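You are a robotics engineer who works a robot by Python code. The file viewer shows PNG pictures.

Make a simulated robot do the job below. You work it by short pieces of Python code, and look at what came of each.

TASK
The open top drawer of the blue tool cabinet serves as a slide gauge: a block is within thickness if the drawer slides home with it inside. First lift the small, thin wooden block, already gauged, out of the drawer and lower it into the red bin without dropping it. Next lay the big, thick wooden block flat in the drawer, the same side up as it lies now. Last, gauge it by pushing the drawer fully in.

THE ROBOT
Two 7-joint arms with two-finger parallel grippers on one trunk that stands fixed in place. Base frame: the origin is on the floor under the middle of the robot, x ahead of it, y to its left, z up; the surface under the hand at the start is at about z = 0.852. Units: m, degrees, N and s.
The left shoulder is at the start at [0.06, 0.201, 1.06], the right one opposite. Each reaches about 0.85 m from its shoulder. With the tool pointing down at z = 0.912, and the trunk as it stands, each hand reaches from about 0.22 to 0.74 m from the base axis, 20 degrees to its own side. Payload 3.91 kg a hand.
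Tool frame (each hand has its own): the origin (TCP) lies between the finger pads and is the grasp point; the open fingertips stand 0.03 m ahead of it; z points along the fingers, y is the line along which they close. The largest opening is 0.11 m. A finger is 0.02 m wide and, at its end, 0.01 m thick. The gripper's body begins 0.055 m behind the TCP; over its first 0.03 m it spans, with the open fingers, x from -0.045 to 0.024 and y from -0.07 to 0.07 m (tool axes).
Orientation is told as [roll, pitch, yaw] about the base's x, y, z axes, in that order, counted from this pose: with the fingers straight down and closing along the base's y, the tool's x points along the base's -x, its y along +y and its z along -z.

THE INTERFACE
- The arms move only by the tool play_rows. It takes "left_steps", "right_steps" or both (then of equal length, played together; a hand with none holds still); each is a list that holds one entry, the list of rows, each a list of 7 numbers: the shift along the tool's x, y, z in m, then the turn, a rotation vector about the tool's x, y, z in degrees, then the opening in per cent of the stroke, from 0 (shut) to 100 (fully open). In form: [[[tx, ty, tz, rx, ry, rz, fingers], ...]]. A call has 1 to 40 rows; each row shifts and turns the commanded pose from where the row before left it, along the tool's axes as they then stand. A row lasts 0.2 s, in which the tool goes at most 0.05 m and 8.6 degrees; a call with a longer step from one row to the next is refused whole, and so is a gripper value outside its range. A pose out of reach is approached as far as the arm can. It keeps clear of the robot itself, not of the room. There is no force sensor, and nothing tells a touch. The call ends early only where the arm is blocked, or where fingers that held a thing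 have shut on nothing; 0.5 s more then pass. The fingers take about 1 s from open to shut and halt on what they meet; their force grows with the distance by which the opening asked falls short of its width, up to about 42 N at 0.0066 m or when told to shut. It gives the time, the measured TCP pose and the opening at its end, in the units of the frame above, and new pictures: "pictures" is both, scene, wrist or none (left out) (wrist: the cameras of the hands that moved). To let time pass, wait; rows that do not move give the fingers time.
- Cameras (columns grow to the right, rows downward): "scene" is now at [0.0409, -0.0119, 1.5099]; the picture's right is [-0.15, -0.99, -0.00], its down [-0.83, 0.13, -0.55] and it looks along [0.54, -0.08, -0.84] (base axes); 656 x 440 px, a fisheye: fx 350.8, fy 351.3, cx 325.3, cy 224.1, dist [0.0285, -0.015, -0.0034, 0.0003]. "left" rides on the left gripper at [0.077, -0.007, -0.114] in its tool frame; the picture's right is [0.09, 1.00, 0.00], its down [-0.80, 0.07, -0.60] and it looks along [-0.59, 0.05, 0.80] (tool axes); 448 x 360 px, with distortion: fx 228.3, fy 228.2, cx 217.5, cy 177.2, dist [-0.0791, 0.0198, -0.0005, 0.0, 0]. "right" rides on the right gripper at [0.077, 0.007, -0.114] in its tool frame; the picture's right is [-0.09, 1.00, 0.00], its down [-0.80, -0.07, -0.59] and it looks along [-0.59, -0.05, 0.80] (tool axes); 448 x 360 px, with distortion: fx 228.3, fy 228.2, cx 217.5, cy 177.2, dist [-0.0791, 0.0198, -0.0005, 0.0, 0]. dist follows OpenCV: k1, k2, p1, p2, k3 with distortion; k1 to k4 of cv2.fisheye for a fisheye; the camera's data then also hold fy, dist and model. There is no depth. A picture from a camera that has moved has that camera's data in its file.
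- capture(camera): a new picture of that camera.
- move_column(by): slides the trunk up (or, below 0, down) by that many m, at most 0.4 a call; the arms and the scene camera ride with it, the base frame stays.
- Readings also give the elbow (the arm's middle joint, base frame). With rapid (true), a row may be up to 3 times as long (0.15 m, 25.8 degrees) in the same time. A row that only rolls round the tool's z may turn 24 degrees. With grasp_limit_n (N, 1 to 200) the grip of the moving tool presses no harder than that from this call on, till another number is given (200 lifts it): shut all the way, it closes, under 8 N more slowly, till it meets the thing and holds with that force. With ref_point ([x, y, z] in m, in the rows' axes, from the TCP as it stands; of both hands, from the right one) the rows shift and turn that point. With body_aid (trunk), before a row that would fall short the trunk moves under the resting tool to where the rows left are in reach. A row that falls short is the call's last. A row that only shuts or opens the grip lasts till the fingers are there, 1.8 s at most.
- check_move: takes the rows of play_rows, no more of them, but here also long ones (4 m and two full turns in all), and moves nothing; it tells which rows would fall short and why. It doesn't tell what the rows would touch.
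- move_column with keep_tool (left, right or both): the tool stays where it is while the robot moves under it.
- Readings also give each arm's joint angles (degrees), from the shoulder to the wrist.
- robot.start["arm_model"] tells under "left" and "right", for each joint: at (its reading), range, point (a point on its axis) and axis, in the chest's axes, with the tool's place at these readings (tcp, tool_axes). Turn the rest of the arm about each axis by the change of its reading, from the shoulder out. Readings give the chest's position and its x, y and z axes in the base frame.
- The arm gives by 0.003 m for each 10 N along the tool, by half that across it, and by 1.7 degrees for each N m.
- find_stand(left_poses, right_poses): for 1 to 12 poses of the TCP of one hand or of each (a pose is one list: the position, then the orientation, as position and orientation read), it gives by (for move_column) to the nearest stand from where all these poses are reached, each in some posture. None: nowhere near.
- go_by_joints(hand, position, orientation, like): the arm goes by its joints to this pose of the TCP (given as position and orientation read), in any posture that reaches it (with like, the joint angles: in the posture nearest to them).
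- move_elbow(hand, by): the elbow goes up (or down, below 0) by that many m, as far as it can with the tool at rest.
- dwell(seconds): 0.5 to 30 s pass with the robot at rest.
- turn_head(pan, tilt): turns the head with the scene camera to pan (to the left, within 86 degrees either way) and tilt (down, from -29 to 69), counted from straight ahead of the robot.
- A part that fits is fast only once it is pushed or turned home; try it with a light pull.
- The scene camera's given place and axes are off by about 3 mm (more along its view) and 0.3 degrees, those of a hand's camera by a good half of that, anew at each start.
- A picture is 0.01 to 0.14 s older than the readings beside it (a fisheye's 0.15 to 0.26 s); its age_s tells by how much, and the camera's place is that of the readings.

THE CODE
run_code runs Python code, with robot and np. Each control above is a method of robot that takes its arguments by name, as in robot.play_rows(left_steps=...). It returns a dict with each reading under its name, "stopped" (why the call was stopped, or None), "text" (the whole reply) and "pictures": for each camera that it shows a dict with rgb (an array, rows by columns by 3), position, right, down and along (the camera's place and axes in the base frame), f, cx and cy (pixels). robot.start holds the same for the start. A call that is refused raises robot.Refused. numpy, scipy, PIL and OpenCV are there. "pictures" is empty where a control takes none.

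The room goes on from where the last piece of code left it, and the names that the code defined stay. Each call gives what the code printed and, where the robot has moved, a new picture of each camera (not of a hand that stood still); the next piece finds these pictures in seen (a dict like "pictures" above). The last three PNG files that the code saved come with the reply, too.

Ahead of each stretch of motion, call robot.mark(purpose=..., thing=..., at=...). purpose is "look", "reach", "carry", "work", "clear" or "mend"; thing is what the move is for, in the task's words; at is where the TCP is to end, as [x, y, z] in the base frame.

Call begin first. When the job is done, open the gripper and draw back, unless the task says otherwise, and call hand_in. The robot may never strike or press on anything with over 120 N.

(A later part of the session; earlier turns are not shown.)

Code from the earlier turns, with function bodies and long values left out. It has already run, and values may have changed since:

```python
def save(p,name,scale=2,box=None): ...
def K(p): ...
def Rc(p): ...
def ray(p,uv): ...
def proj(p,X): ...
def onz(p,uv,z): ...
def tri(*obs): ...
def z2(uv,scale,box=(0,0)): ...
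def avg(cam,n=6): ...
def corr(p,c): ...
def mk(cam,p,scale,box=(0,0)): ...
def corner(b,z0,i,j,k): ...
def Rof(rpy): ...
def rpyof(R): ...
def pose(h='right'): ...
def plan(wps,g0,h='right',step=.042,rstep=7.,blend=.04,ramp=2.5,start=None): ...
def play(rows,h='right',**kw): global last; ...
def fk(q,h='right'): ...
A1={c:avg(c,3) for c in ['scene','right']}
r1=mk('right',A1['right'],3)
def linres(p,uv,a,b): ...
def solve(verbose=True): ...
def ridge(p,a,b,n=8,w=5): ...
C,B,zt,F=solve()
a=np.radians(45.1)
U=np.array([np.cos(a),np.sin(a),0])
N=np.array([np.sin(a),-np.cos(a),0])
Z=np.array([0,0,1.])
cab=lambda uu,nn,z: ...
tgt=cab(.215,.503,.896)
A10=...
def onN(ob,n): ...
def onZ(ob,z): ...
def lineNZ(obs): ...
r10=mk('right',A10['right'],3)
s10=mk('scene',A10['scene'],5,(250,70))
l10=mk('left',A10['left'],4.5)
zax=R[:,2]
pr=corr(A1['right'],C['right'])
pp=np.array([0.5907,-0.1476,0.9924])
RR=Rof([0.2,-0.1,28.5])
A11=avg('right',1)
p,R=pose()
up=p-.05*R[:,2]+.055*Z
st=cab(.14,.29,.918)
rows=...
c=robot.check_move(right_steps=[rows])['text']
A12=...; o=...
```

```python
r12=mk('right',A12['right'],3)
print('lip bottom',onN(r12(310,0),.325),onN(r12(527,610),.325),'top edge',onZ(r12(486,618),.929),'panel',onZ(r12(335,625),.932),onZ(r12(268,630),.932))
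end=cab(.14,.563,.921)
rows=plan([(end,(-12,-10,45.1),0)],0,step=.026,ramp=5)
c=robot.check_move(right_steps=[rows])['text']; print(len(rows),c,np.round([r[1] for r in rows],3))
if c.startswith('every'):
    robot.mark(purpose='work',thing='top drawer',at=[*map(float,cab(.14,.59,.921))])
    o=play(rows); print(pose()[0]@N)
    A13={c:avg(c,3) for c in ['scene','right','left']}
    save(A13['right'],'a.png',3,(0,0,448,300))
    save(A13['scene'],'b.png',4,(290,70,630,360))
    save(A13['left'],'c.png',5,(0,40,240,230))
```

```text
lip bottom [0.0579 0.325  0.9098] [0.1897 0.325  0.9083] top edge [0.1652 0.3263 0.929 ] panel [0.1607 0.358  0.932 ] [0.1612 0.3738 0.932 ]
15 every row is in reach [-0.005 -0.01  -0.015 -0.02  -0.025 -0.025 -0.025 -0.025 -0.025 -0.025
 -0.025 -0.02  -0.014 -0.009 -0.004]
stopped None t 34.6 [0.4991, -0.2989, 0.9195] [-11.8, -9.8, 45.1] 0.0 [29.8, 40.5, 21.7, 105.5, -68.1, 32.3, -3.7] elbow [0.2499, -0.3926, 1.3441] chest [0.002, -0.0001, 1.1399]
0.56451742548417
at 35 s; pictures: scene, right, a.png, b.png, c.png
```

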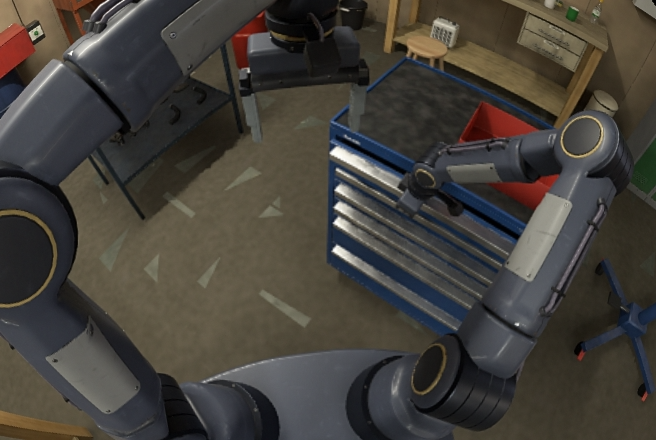

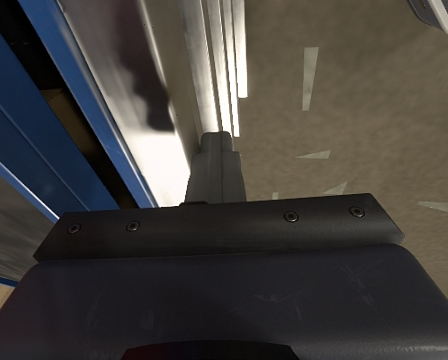

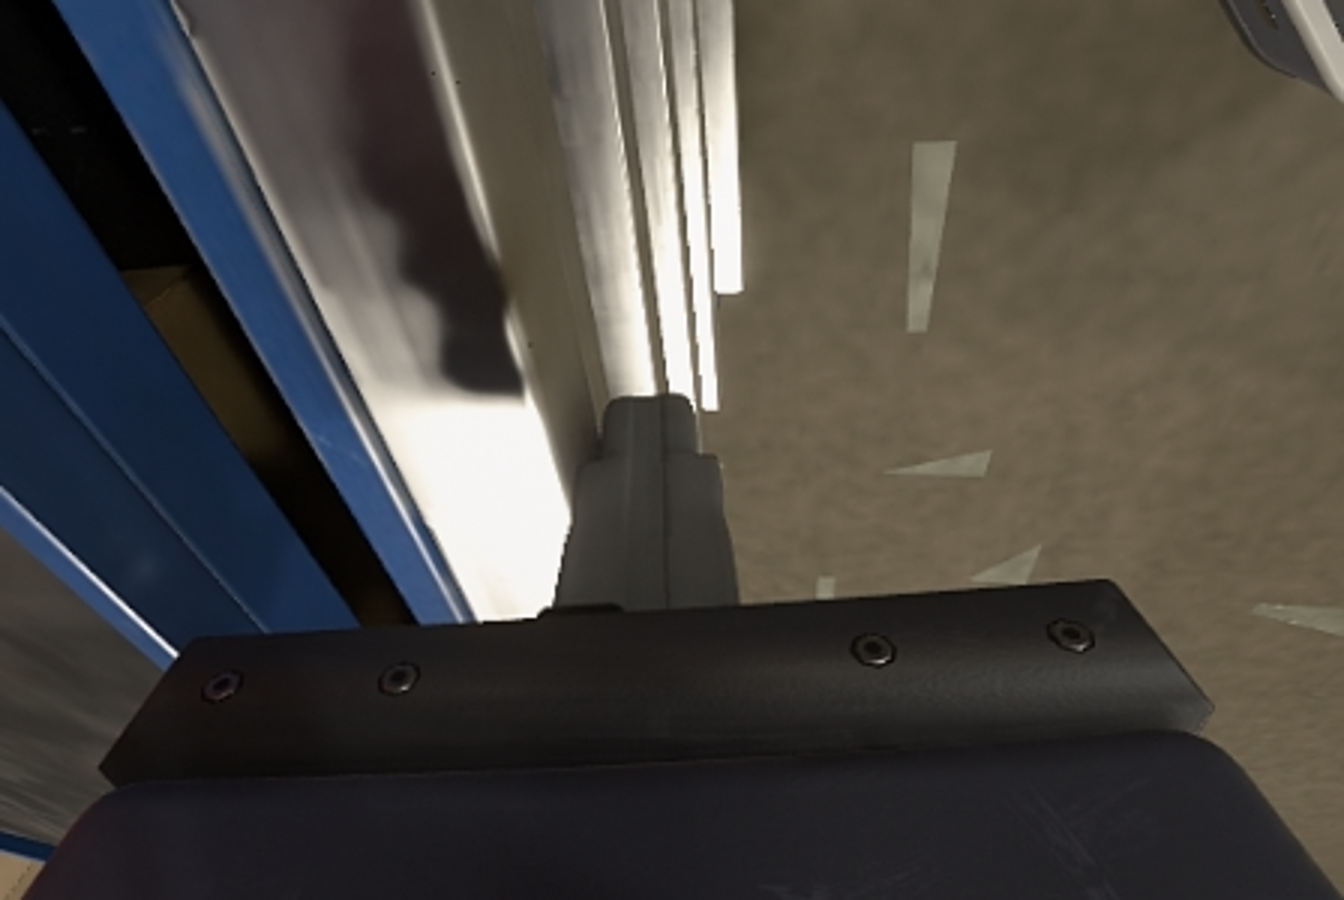

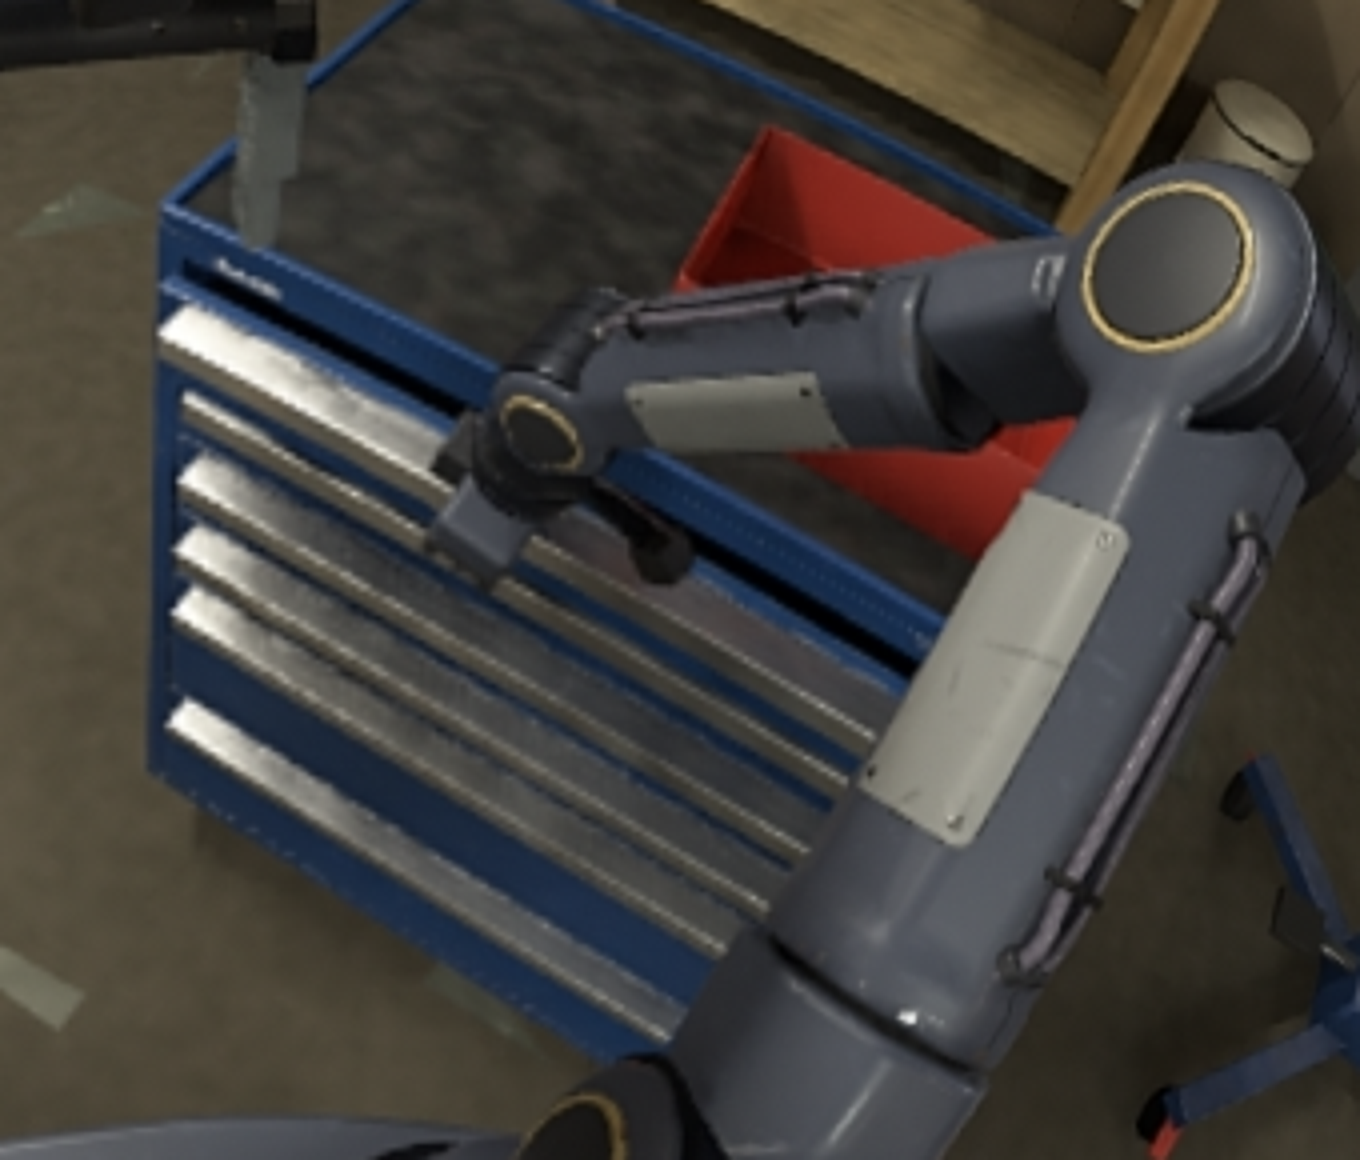

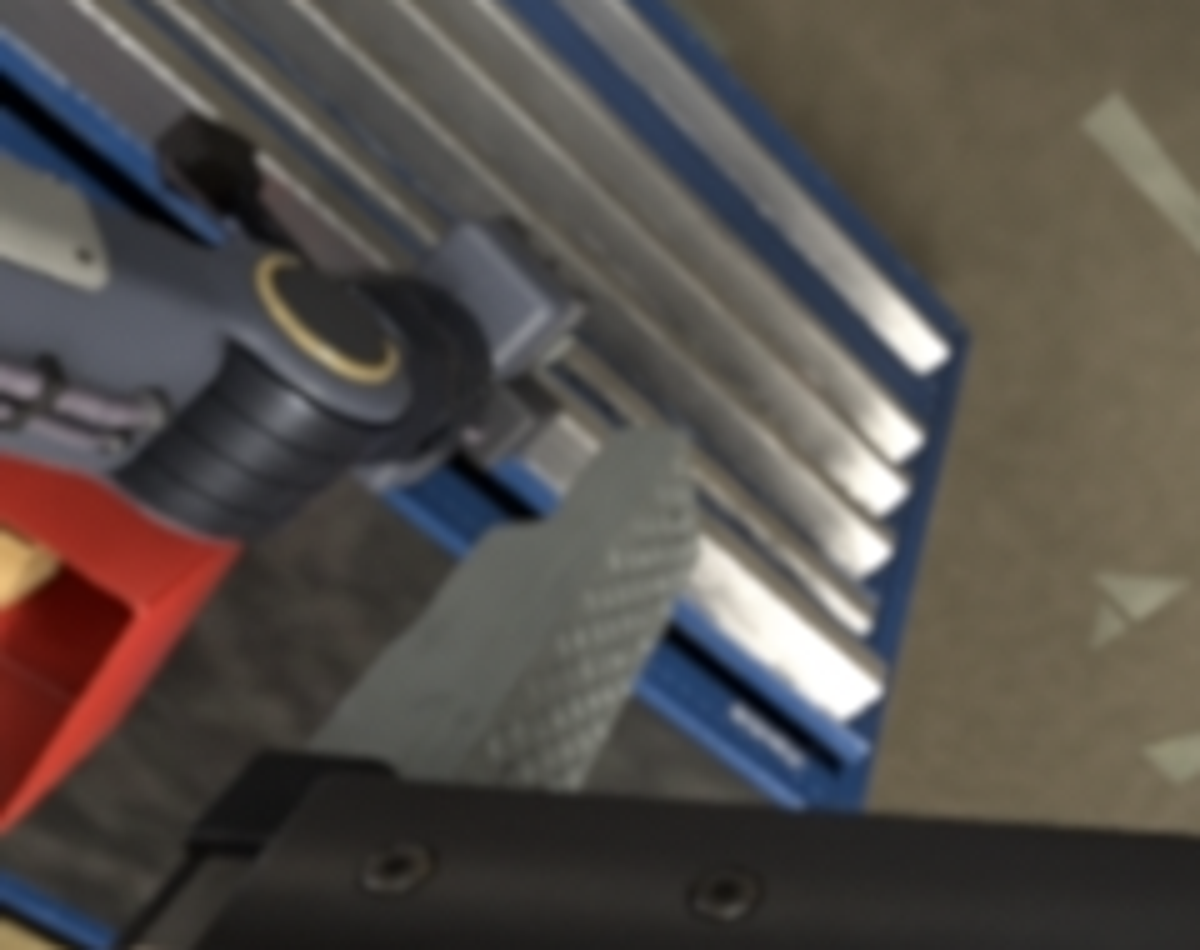

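```python
r13=mk('right',A13['right'],3); s13=mk('scene',A13['scene'],4,(290,70)); l13=mk('left',A13['left'],5,(0,40))
def onU(ob,n):
    c,p,uv=ob; o,d=ray(corr(p,C[c]),uv); X=o+d*(n-o@U)/(d@U); return np.array([X@U,X@N,X[2]])
for a_,b_ in [((159,331),(885,690)),((181,403),(874,621)),((177,481),(893,551)),((174,550),(911,491)),((171,613),(925,439)),((165,722),(951,352))]:
    print(onU(s13(*a_),.39),onU(l13(*b_),.39))
print('wrist lowest handles',onU(r13(743,292),.39),onU(r13(719,410),.39))
print('rail',onZ(r13(358,622),.933),'panel in',onZ(r13(418,622),.932),'panel out',onZ(r13(475,620),.931),'handle',onZ(r13(562,490),.929))
```

```text
[0.39   0.5744 0.9284] [0.39   0.5733 0.9272]
[0.39   0.6045 0.8298] [0.39   0.6036 0.8275]
[0.39   0.6037 0.74  ] [0.39   0.6039 0.7379]
[0.39   0.6037 0.6485] [0.39   0.6019 0.6482]
[0.39   0.6034 0.5536] [0.39   0.6025 0.5523]
[0.39   0.6015 0.3562] [0.39   0.5994 0.3531]
wrist lowest handles [0.39   0.605  0.3511] [0.39   0.6059 0.5553]
rail [0.1766 0.6413 0.933 ] panel in [0.1754 0.624  0.932 ] panel out [0.1737 0.6082 0.931 ] handle [0.1312 0.5768 0.929 ]
at 35 s; pictures: none, as the robot has not moved
```

```python
p,R=pose()
robot.mark(purpose='work',thing='top drawer',at=[*map(float,p+.033*N)])
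rows=[[*map(float,R.T@(d*N)),0,0,0,0] for d in (.005,.009,.009,.006,.004)]
o=play(rows); print(pose()[0]@N-p@N)
A14={c:avg(c,3) for c in ['scene','right','left']}
save(A14['right'],'a.png',3,(0,0,448,300))
save(A14['scene'],'b.png',4,(290,70,630,360))
save(A14['left'],'c.png',5,(0,40,240,230))
```

```text
stopped None t 35.9 [0.5199, -0.3189, 0.9197] [-11.5, -9.6, 44.9] 0.0 [32.6, 42.8, 23.6, 99.5, -64.0, 34.6, -11.6] elbow [0.2535, -0.4017, 1.3292] chest [0.0016, 0.0004, 1.1398]
0.028850900038243865
at 36 s; pictures: scene, right, a.png, b.png, c.png
```

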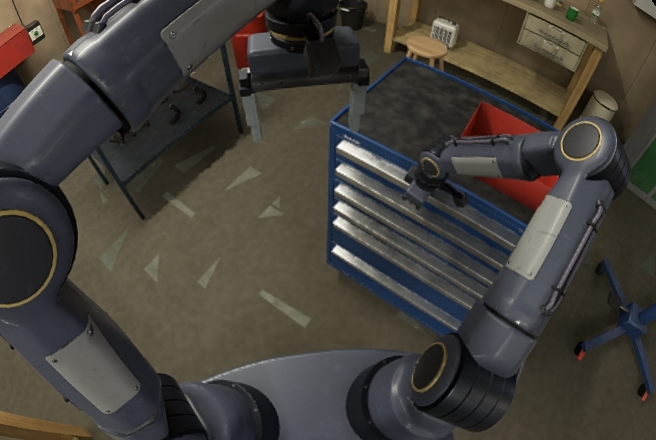

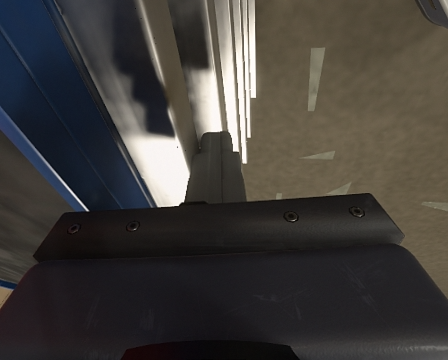

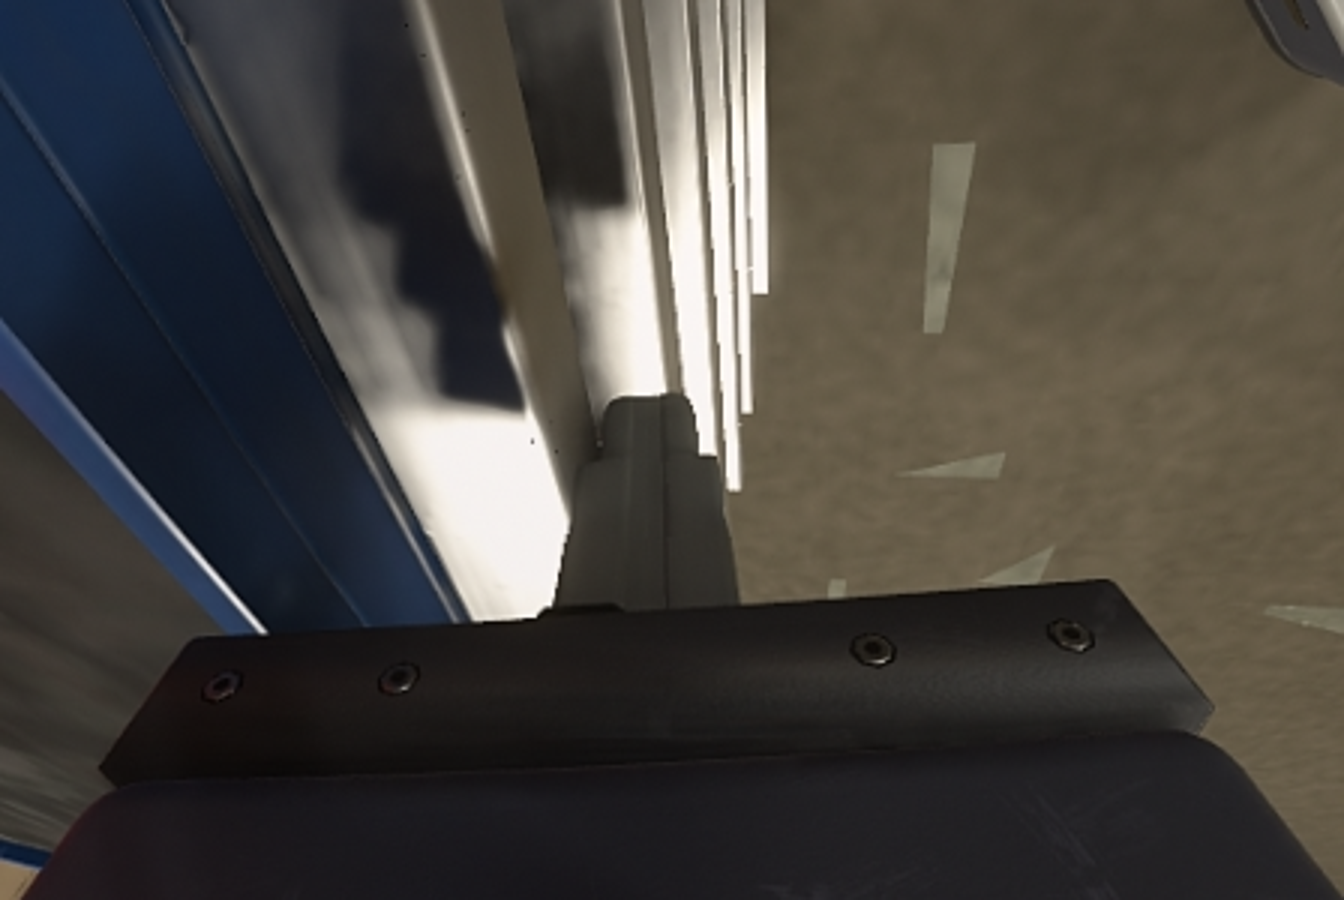

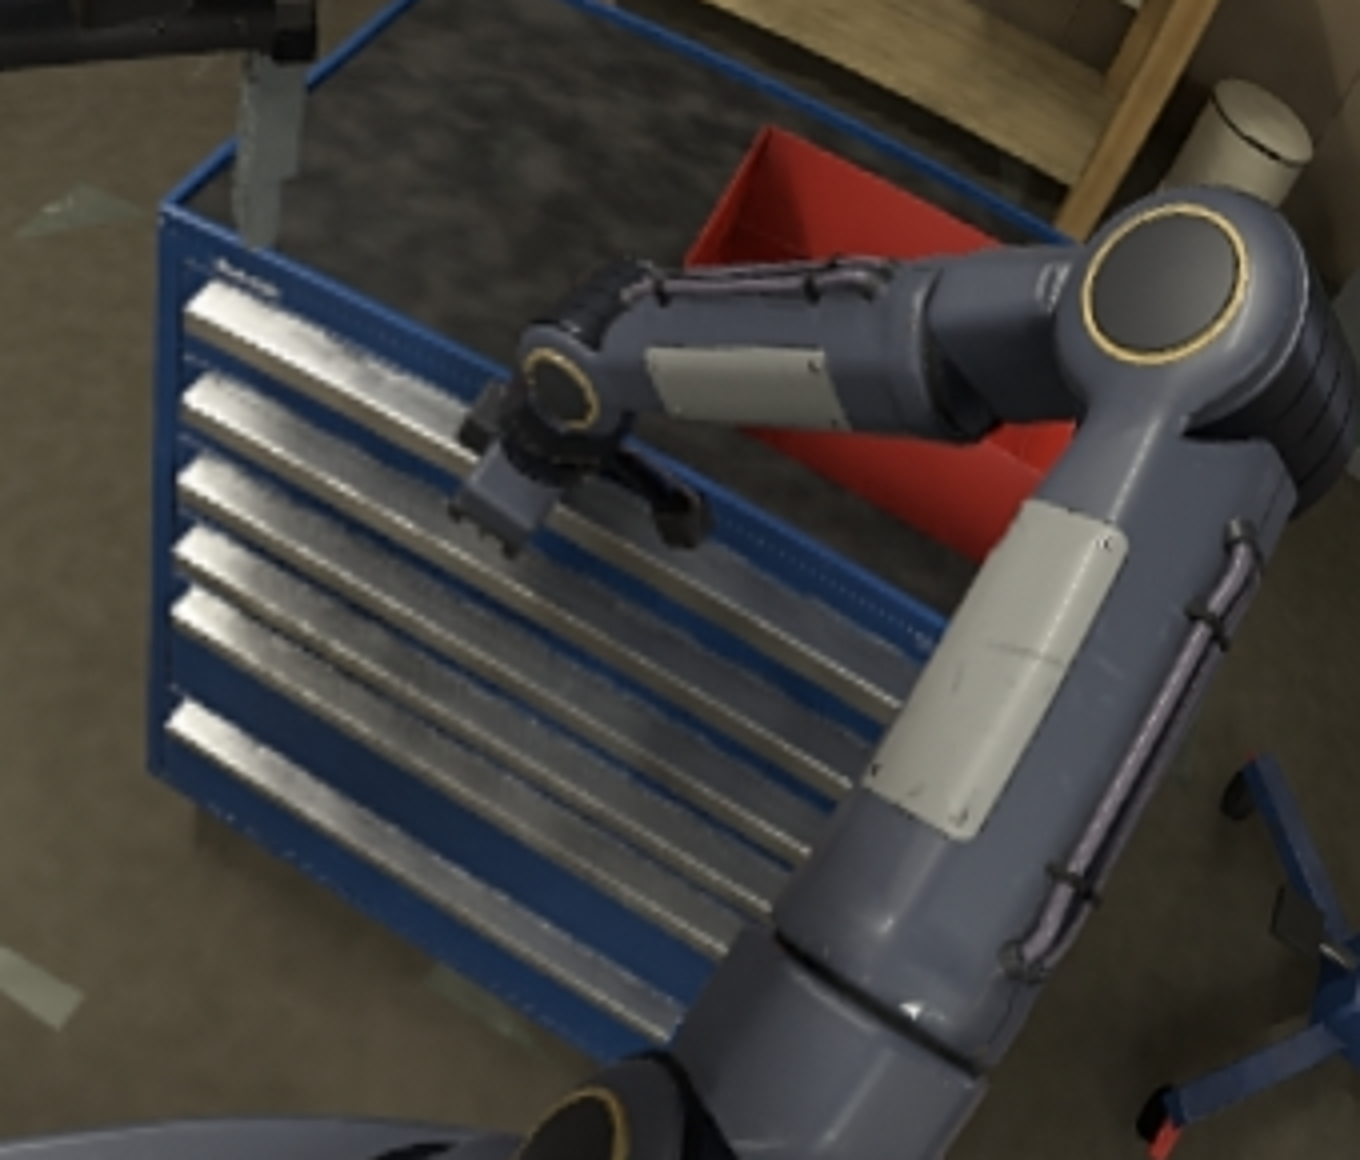

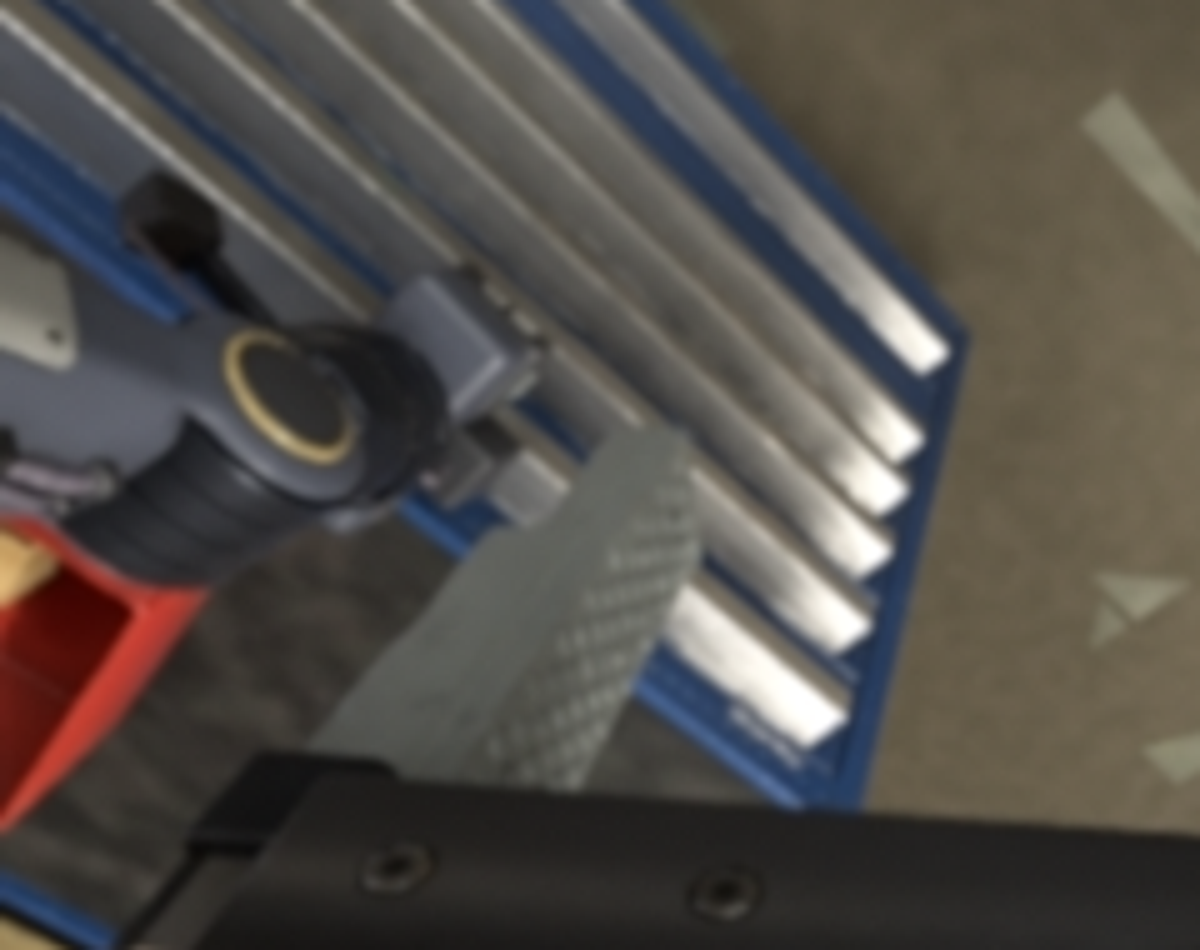

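```python
s14=mk('scene',A14['scene'],4,(290,70)); l14=mk('left',A14['left'],5,(0,40))
h1,h2=onU(s14(184,311),.39),onU(l14(850,716),.39); print(h1,h2)
p,R=pose(); e=p-.12*N+.10*Z
rows=plan([(p-.04*N+.008*Z,(-12,-10,45.1),0),(p-.07*N+.04*Z,(-9,-10,45.1),10),(e,(-5,-10,45.1),100)],0,step=.035,ramp=2)
c=robot.check_move(right_steps=[rows])['text']; print(c,np.round([r[6] for r in rows]))
if c.startswith('every') and h1[1]>.602:
    robot.mark(purpose='clear',thing='top drawer',at=[*map(float,e)])
    o=play(rows)
    A15={c:avg(c,3) for c in ['scene','right','left']}
    save(A15['scene'],'b.png',4,(290,70,630,360))
    save(np.hstack([A14['scene']['rgb'][110:200,320:380],A15['scene']['rgb'][110:200,320:380]]),'a.png',10)
    save(A15['left'],'c.png',5,(0,40,240,230))
```

```text
[0.39   0.6023 0.9248] [0.39   0.5946 0.9358]
every row is in reach [  0.   1.   6.  27.  59.  88. 100.]
stopped None t 37.7 [0.4323, -0.2375, 1.0205] [-5.6, -10.3, 45.5] 0.1097 [30.9, 23.0, 34.2, 116.1, -46.3, 42.2, -12.6] elbow [0.1759, -0.3705, 1.4082] chest [0.002, -0.0002, 1.1399]
at 38 s; pictures: scene, right, b.png, a.png, c.png
```

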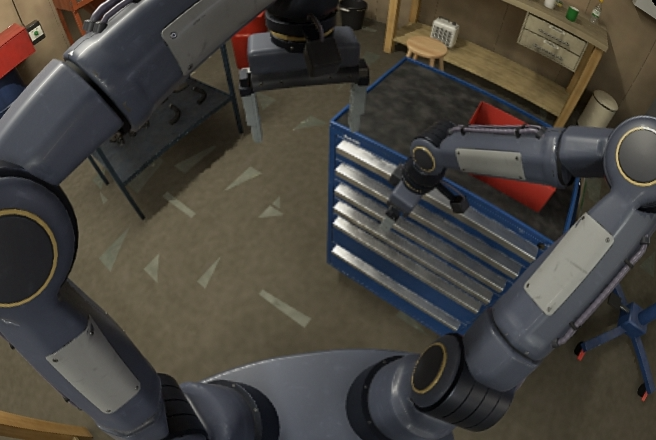

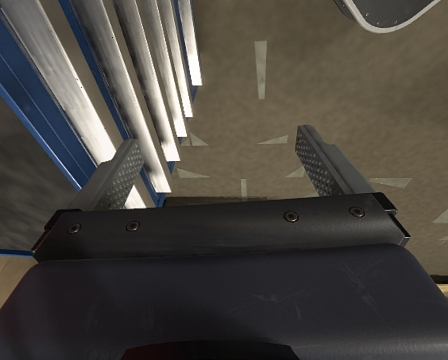

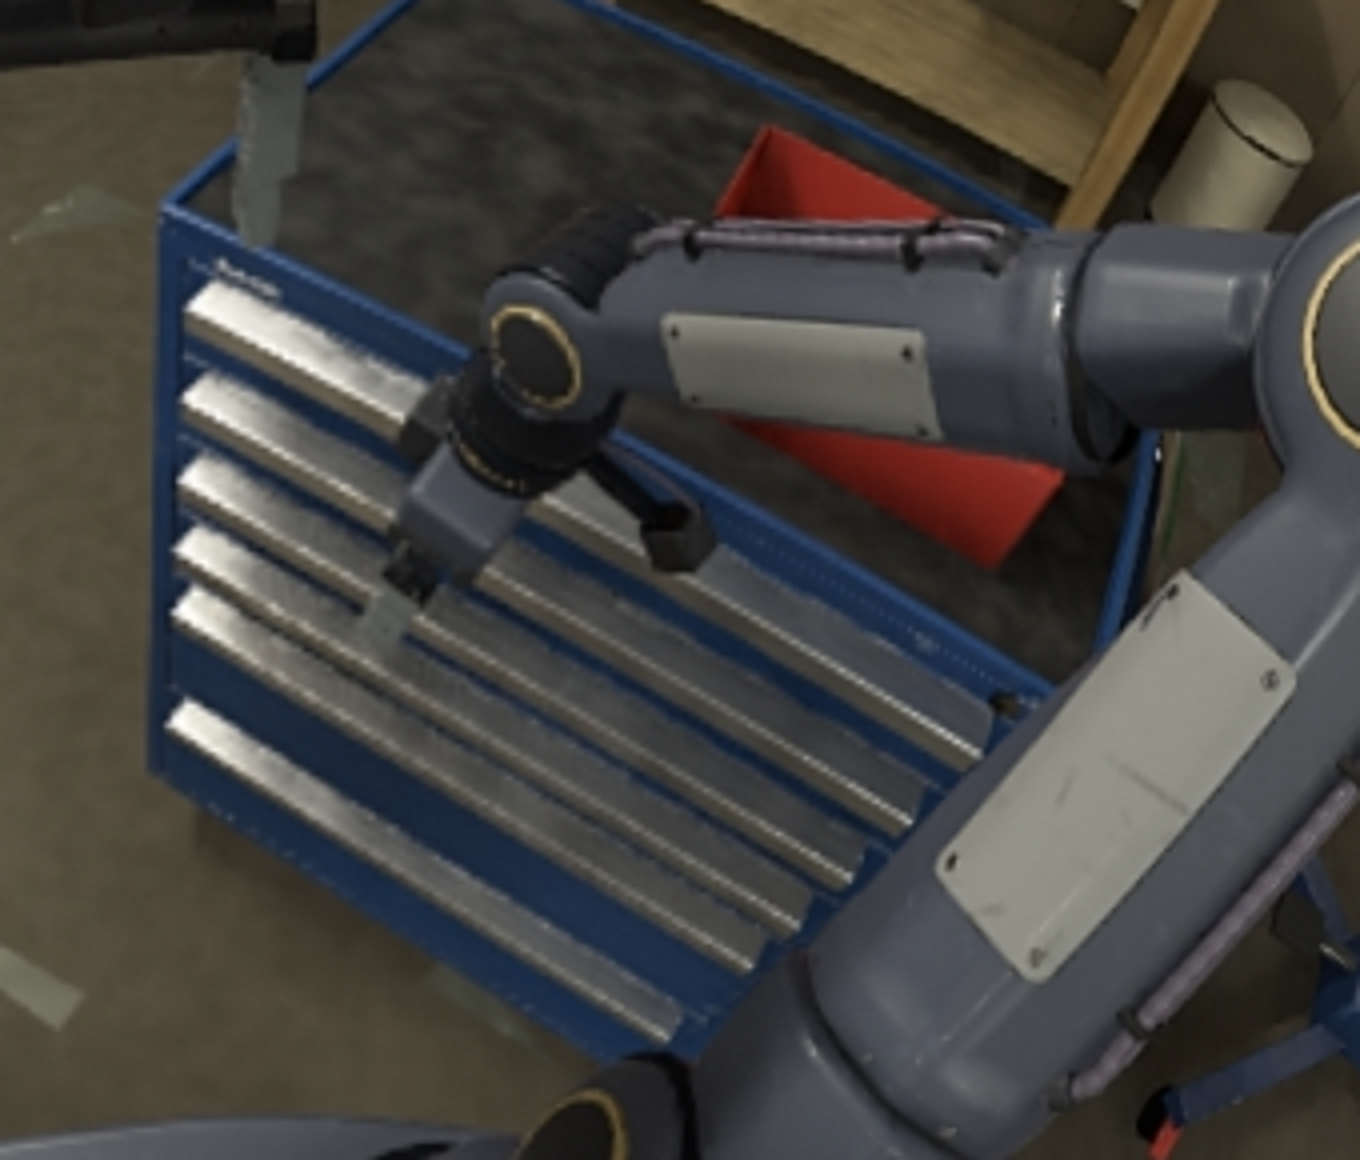

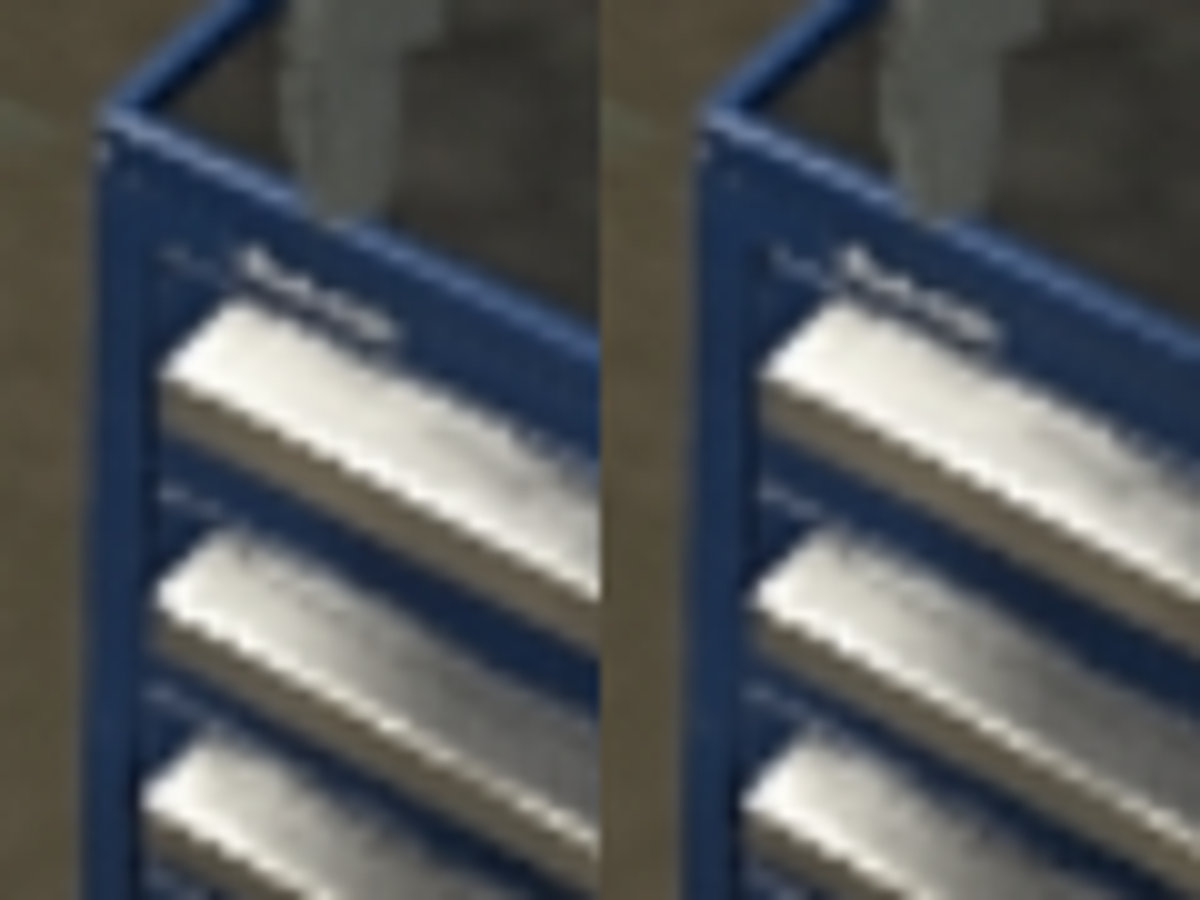

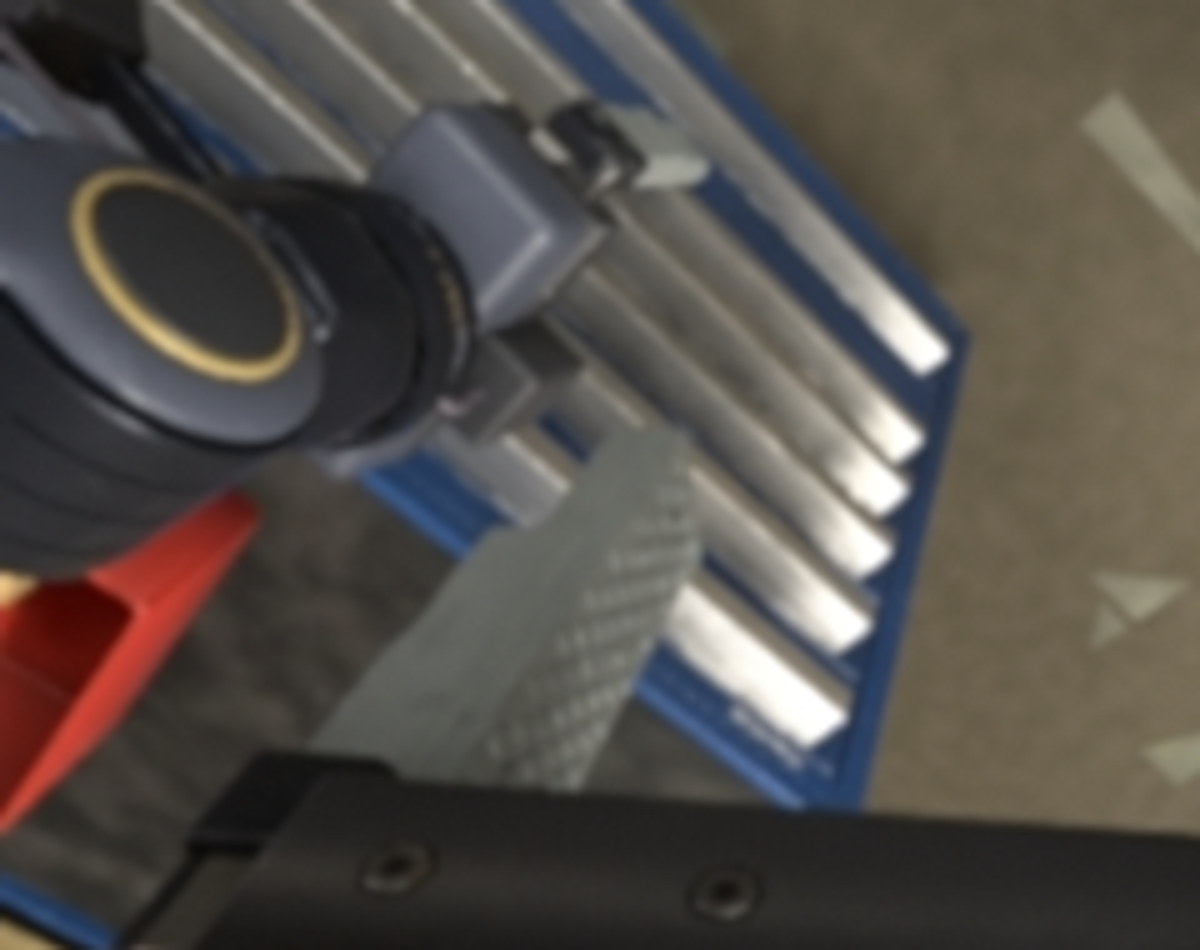

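```python
print('left cam before/after',onZ(l13(885,690),.9272),onZ(l14(850,716),.9272))
r14=mk('right',A14['right'],3)
print('rail edge',onZ(r14(450,620),.933),'panel front',onZ(r14(472,620),.931))
save(A15['right'],'a.png',5,(0,0,230,220))
```

```text
left cam before/after [0.39   0.5733 0.9272] [0.3937 0.6007 0.9272]
rail edge [0.1678 0.6409 0.933 ] panel front [0.1699 0.6368 0.931 ]
at 38 s; pictures: a.png
```

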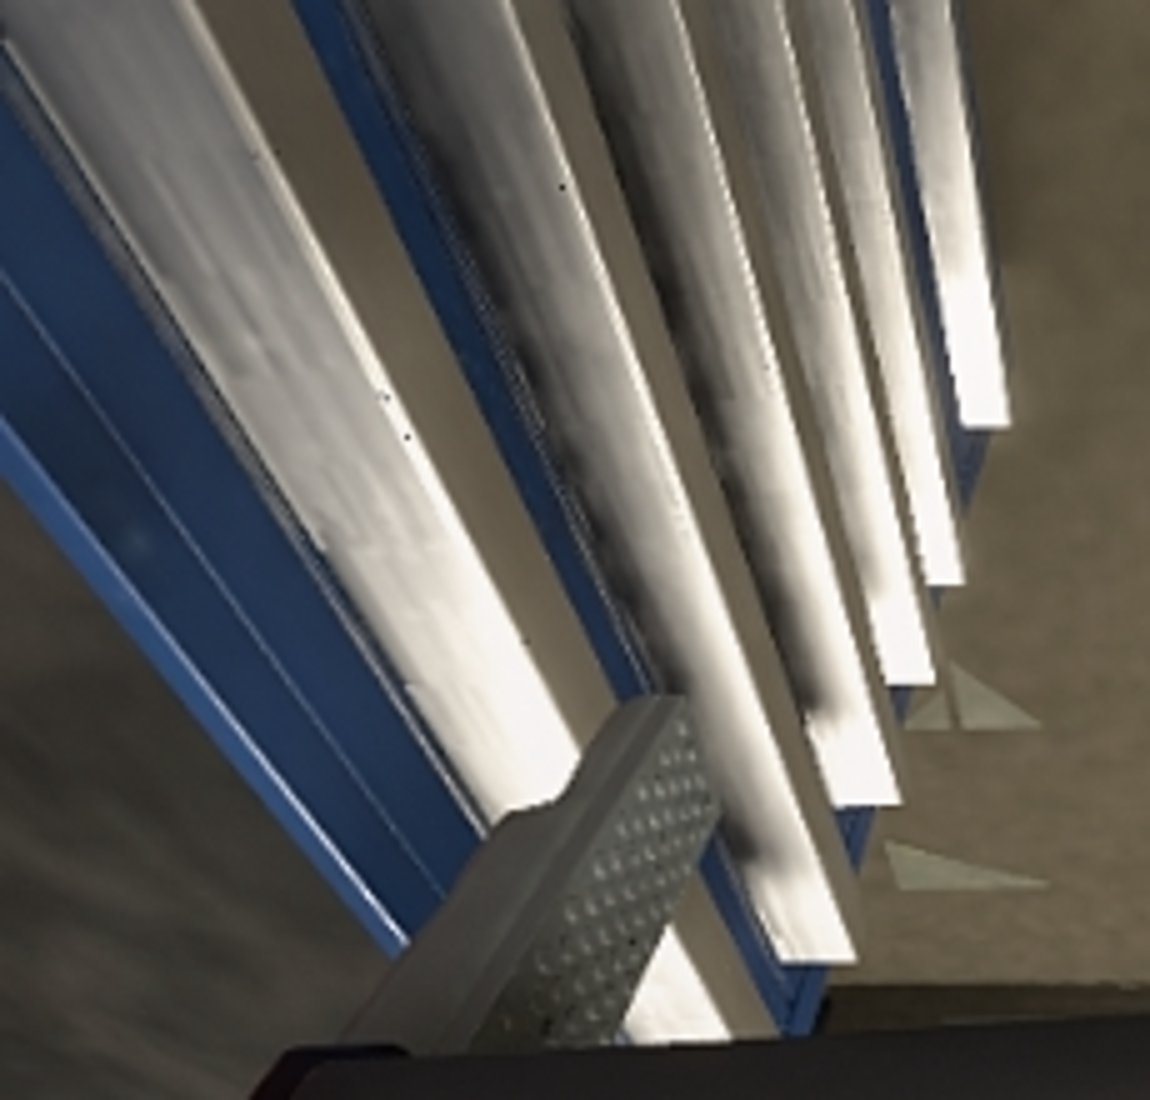

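```python
print('top lip',onZ(r14(500,0),.909),onZ(r14(541,180),.909),onZ(r14(587,380),.909))
print('2nd lip',onZ(r14(640,0),.811),onZ(r14(683,390),.811))
print('lower',[onU(r14(*q),.39) for q in ((767,293),(753,413),(741,491))])
print('cam N',A13['right']['position']@N,A14['right']['position']@N)
r15=mk('right',A15['right'],5)
print('top lip',lineNZ([r14(500,0),r14(541,180),r14(587,380),r15(291,0),r15(615,700)]))
print('2nd lip',lineNZ([r14(640,0),r14(683,390),r15(560,0),r15(838,808)]))
print([onU(r15(*q),.39) for q in ((859,963),(902,804),(936,684),(966,584))])
```

```text
top lip [0.0577 0.6047 0.909 ] [0.0814 0.6045 0.909 ] [0.1185 0.6041 0.909 ]
2nd lip [0.0715 0.6067 0.811 ] [0.1888 0.6066 0.811 ]
lower [array([0.39  , 0.6067, 0.3459]), array([0.39  , 0.6051, 0.5531]), array([0.39  , 0.6064, 0.6478])]
cam N 0.5322489589679362 0.5629373465302859
top lip (array([0.6064, 0.9038]), array([ 0.0003,  0.0001, -0.0003, -0.0002,  0.0002]))
2nd lip (array([0.6086, 0.8019]), array([ 0.0001, -0.0001,  0.0011, -0.0011]))
[array([0.39  , 0.6052, 0.8348]), array([0.39  , 0.6057, 0.7398]), array([0.39  , 0.6057, 0.6485]), array([0.39  , 0.6049, 0.5536])]
at 38 s; pictures: none, as the robot has not moved
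```

Request:
hand_in()

```text
Handed in.
```

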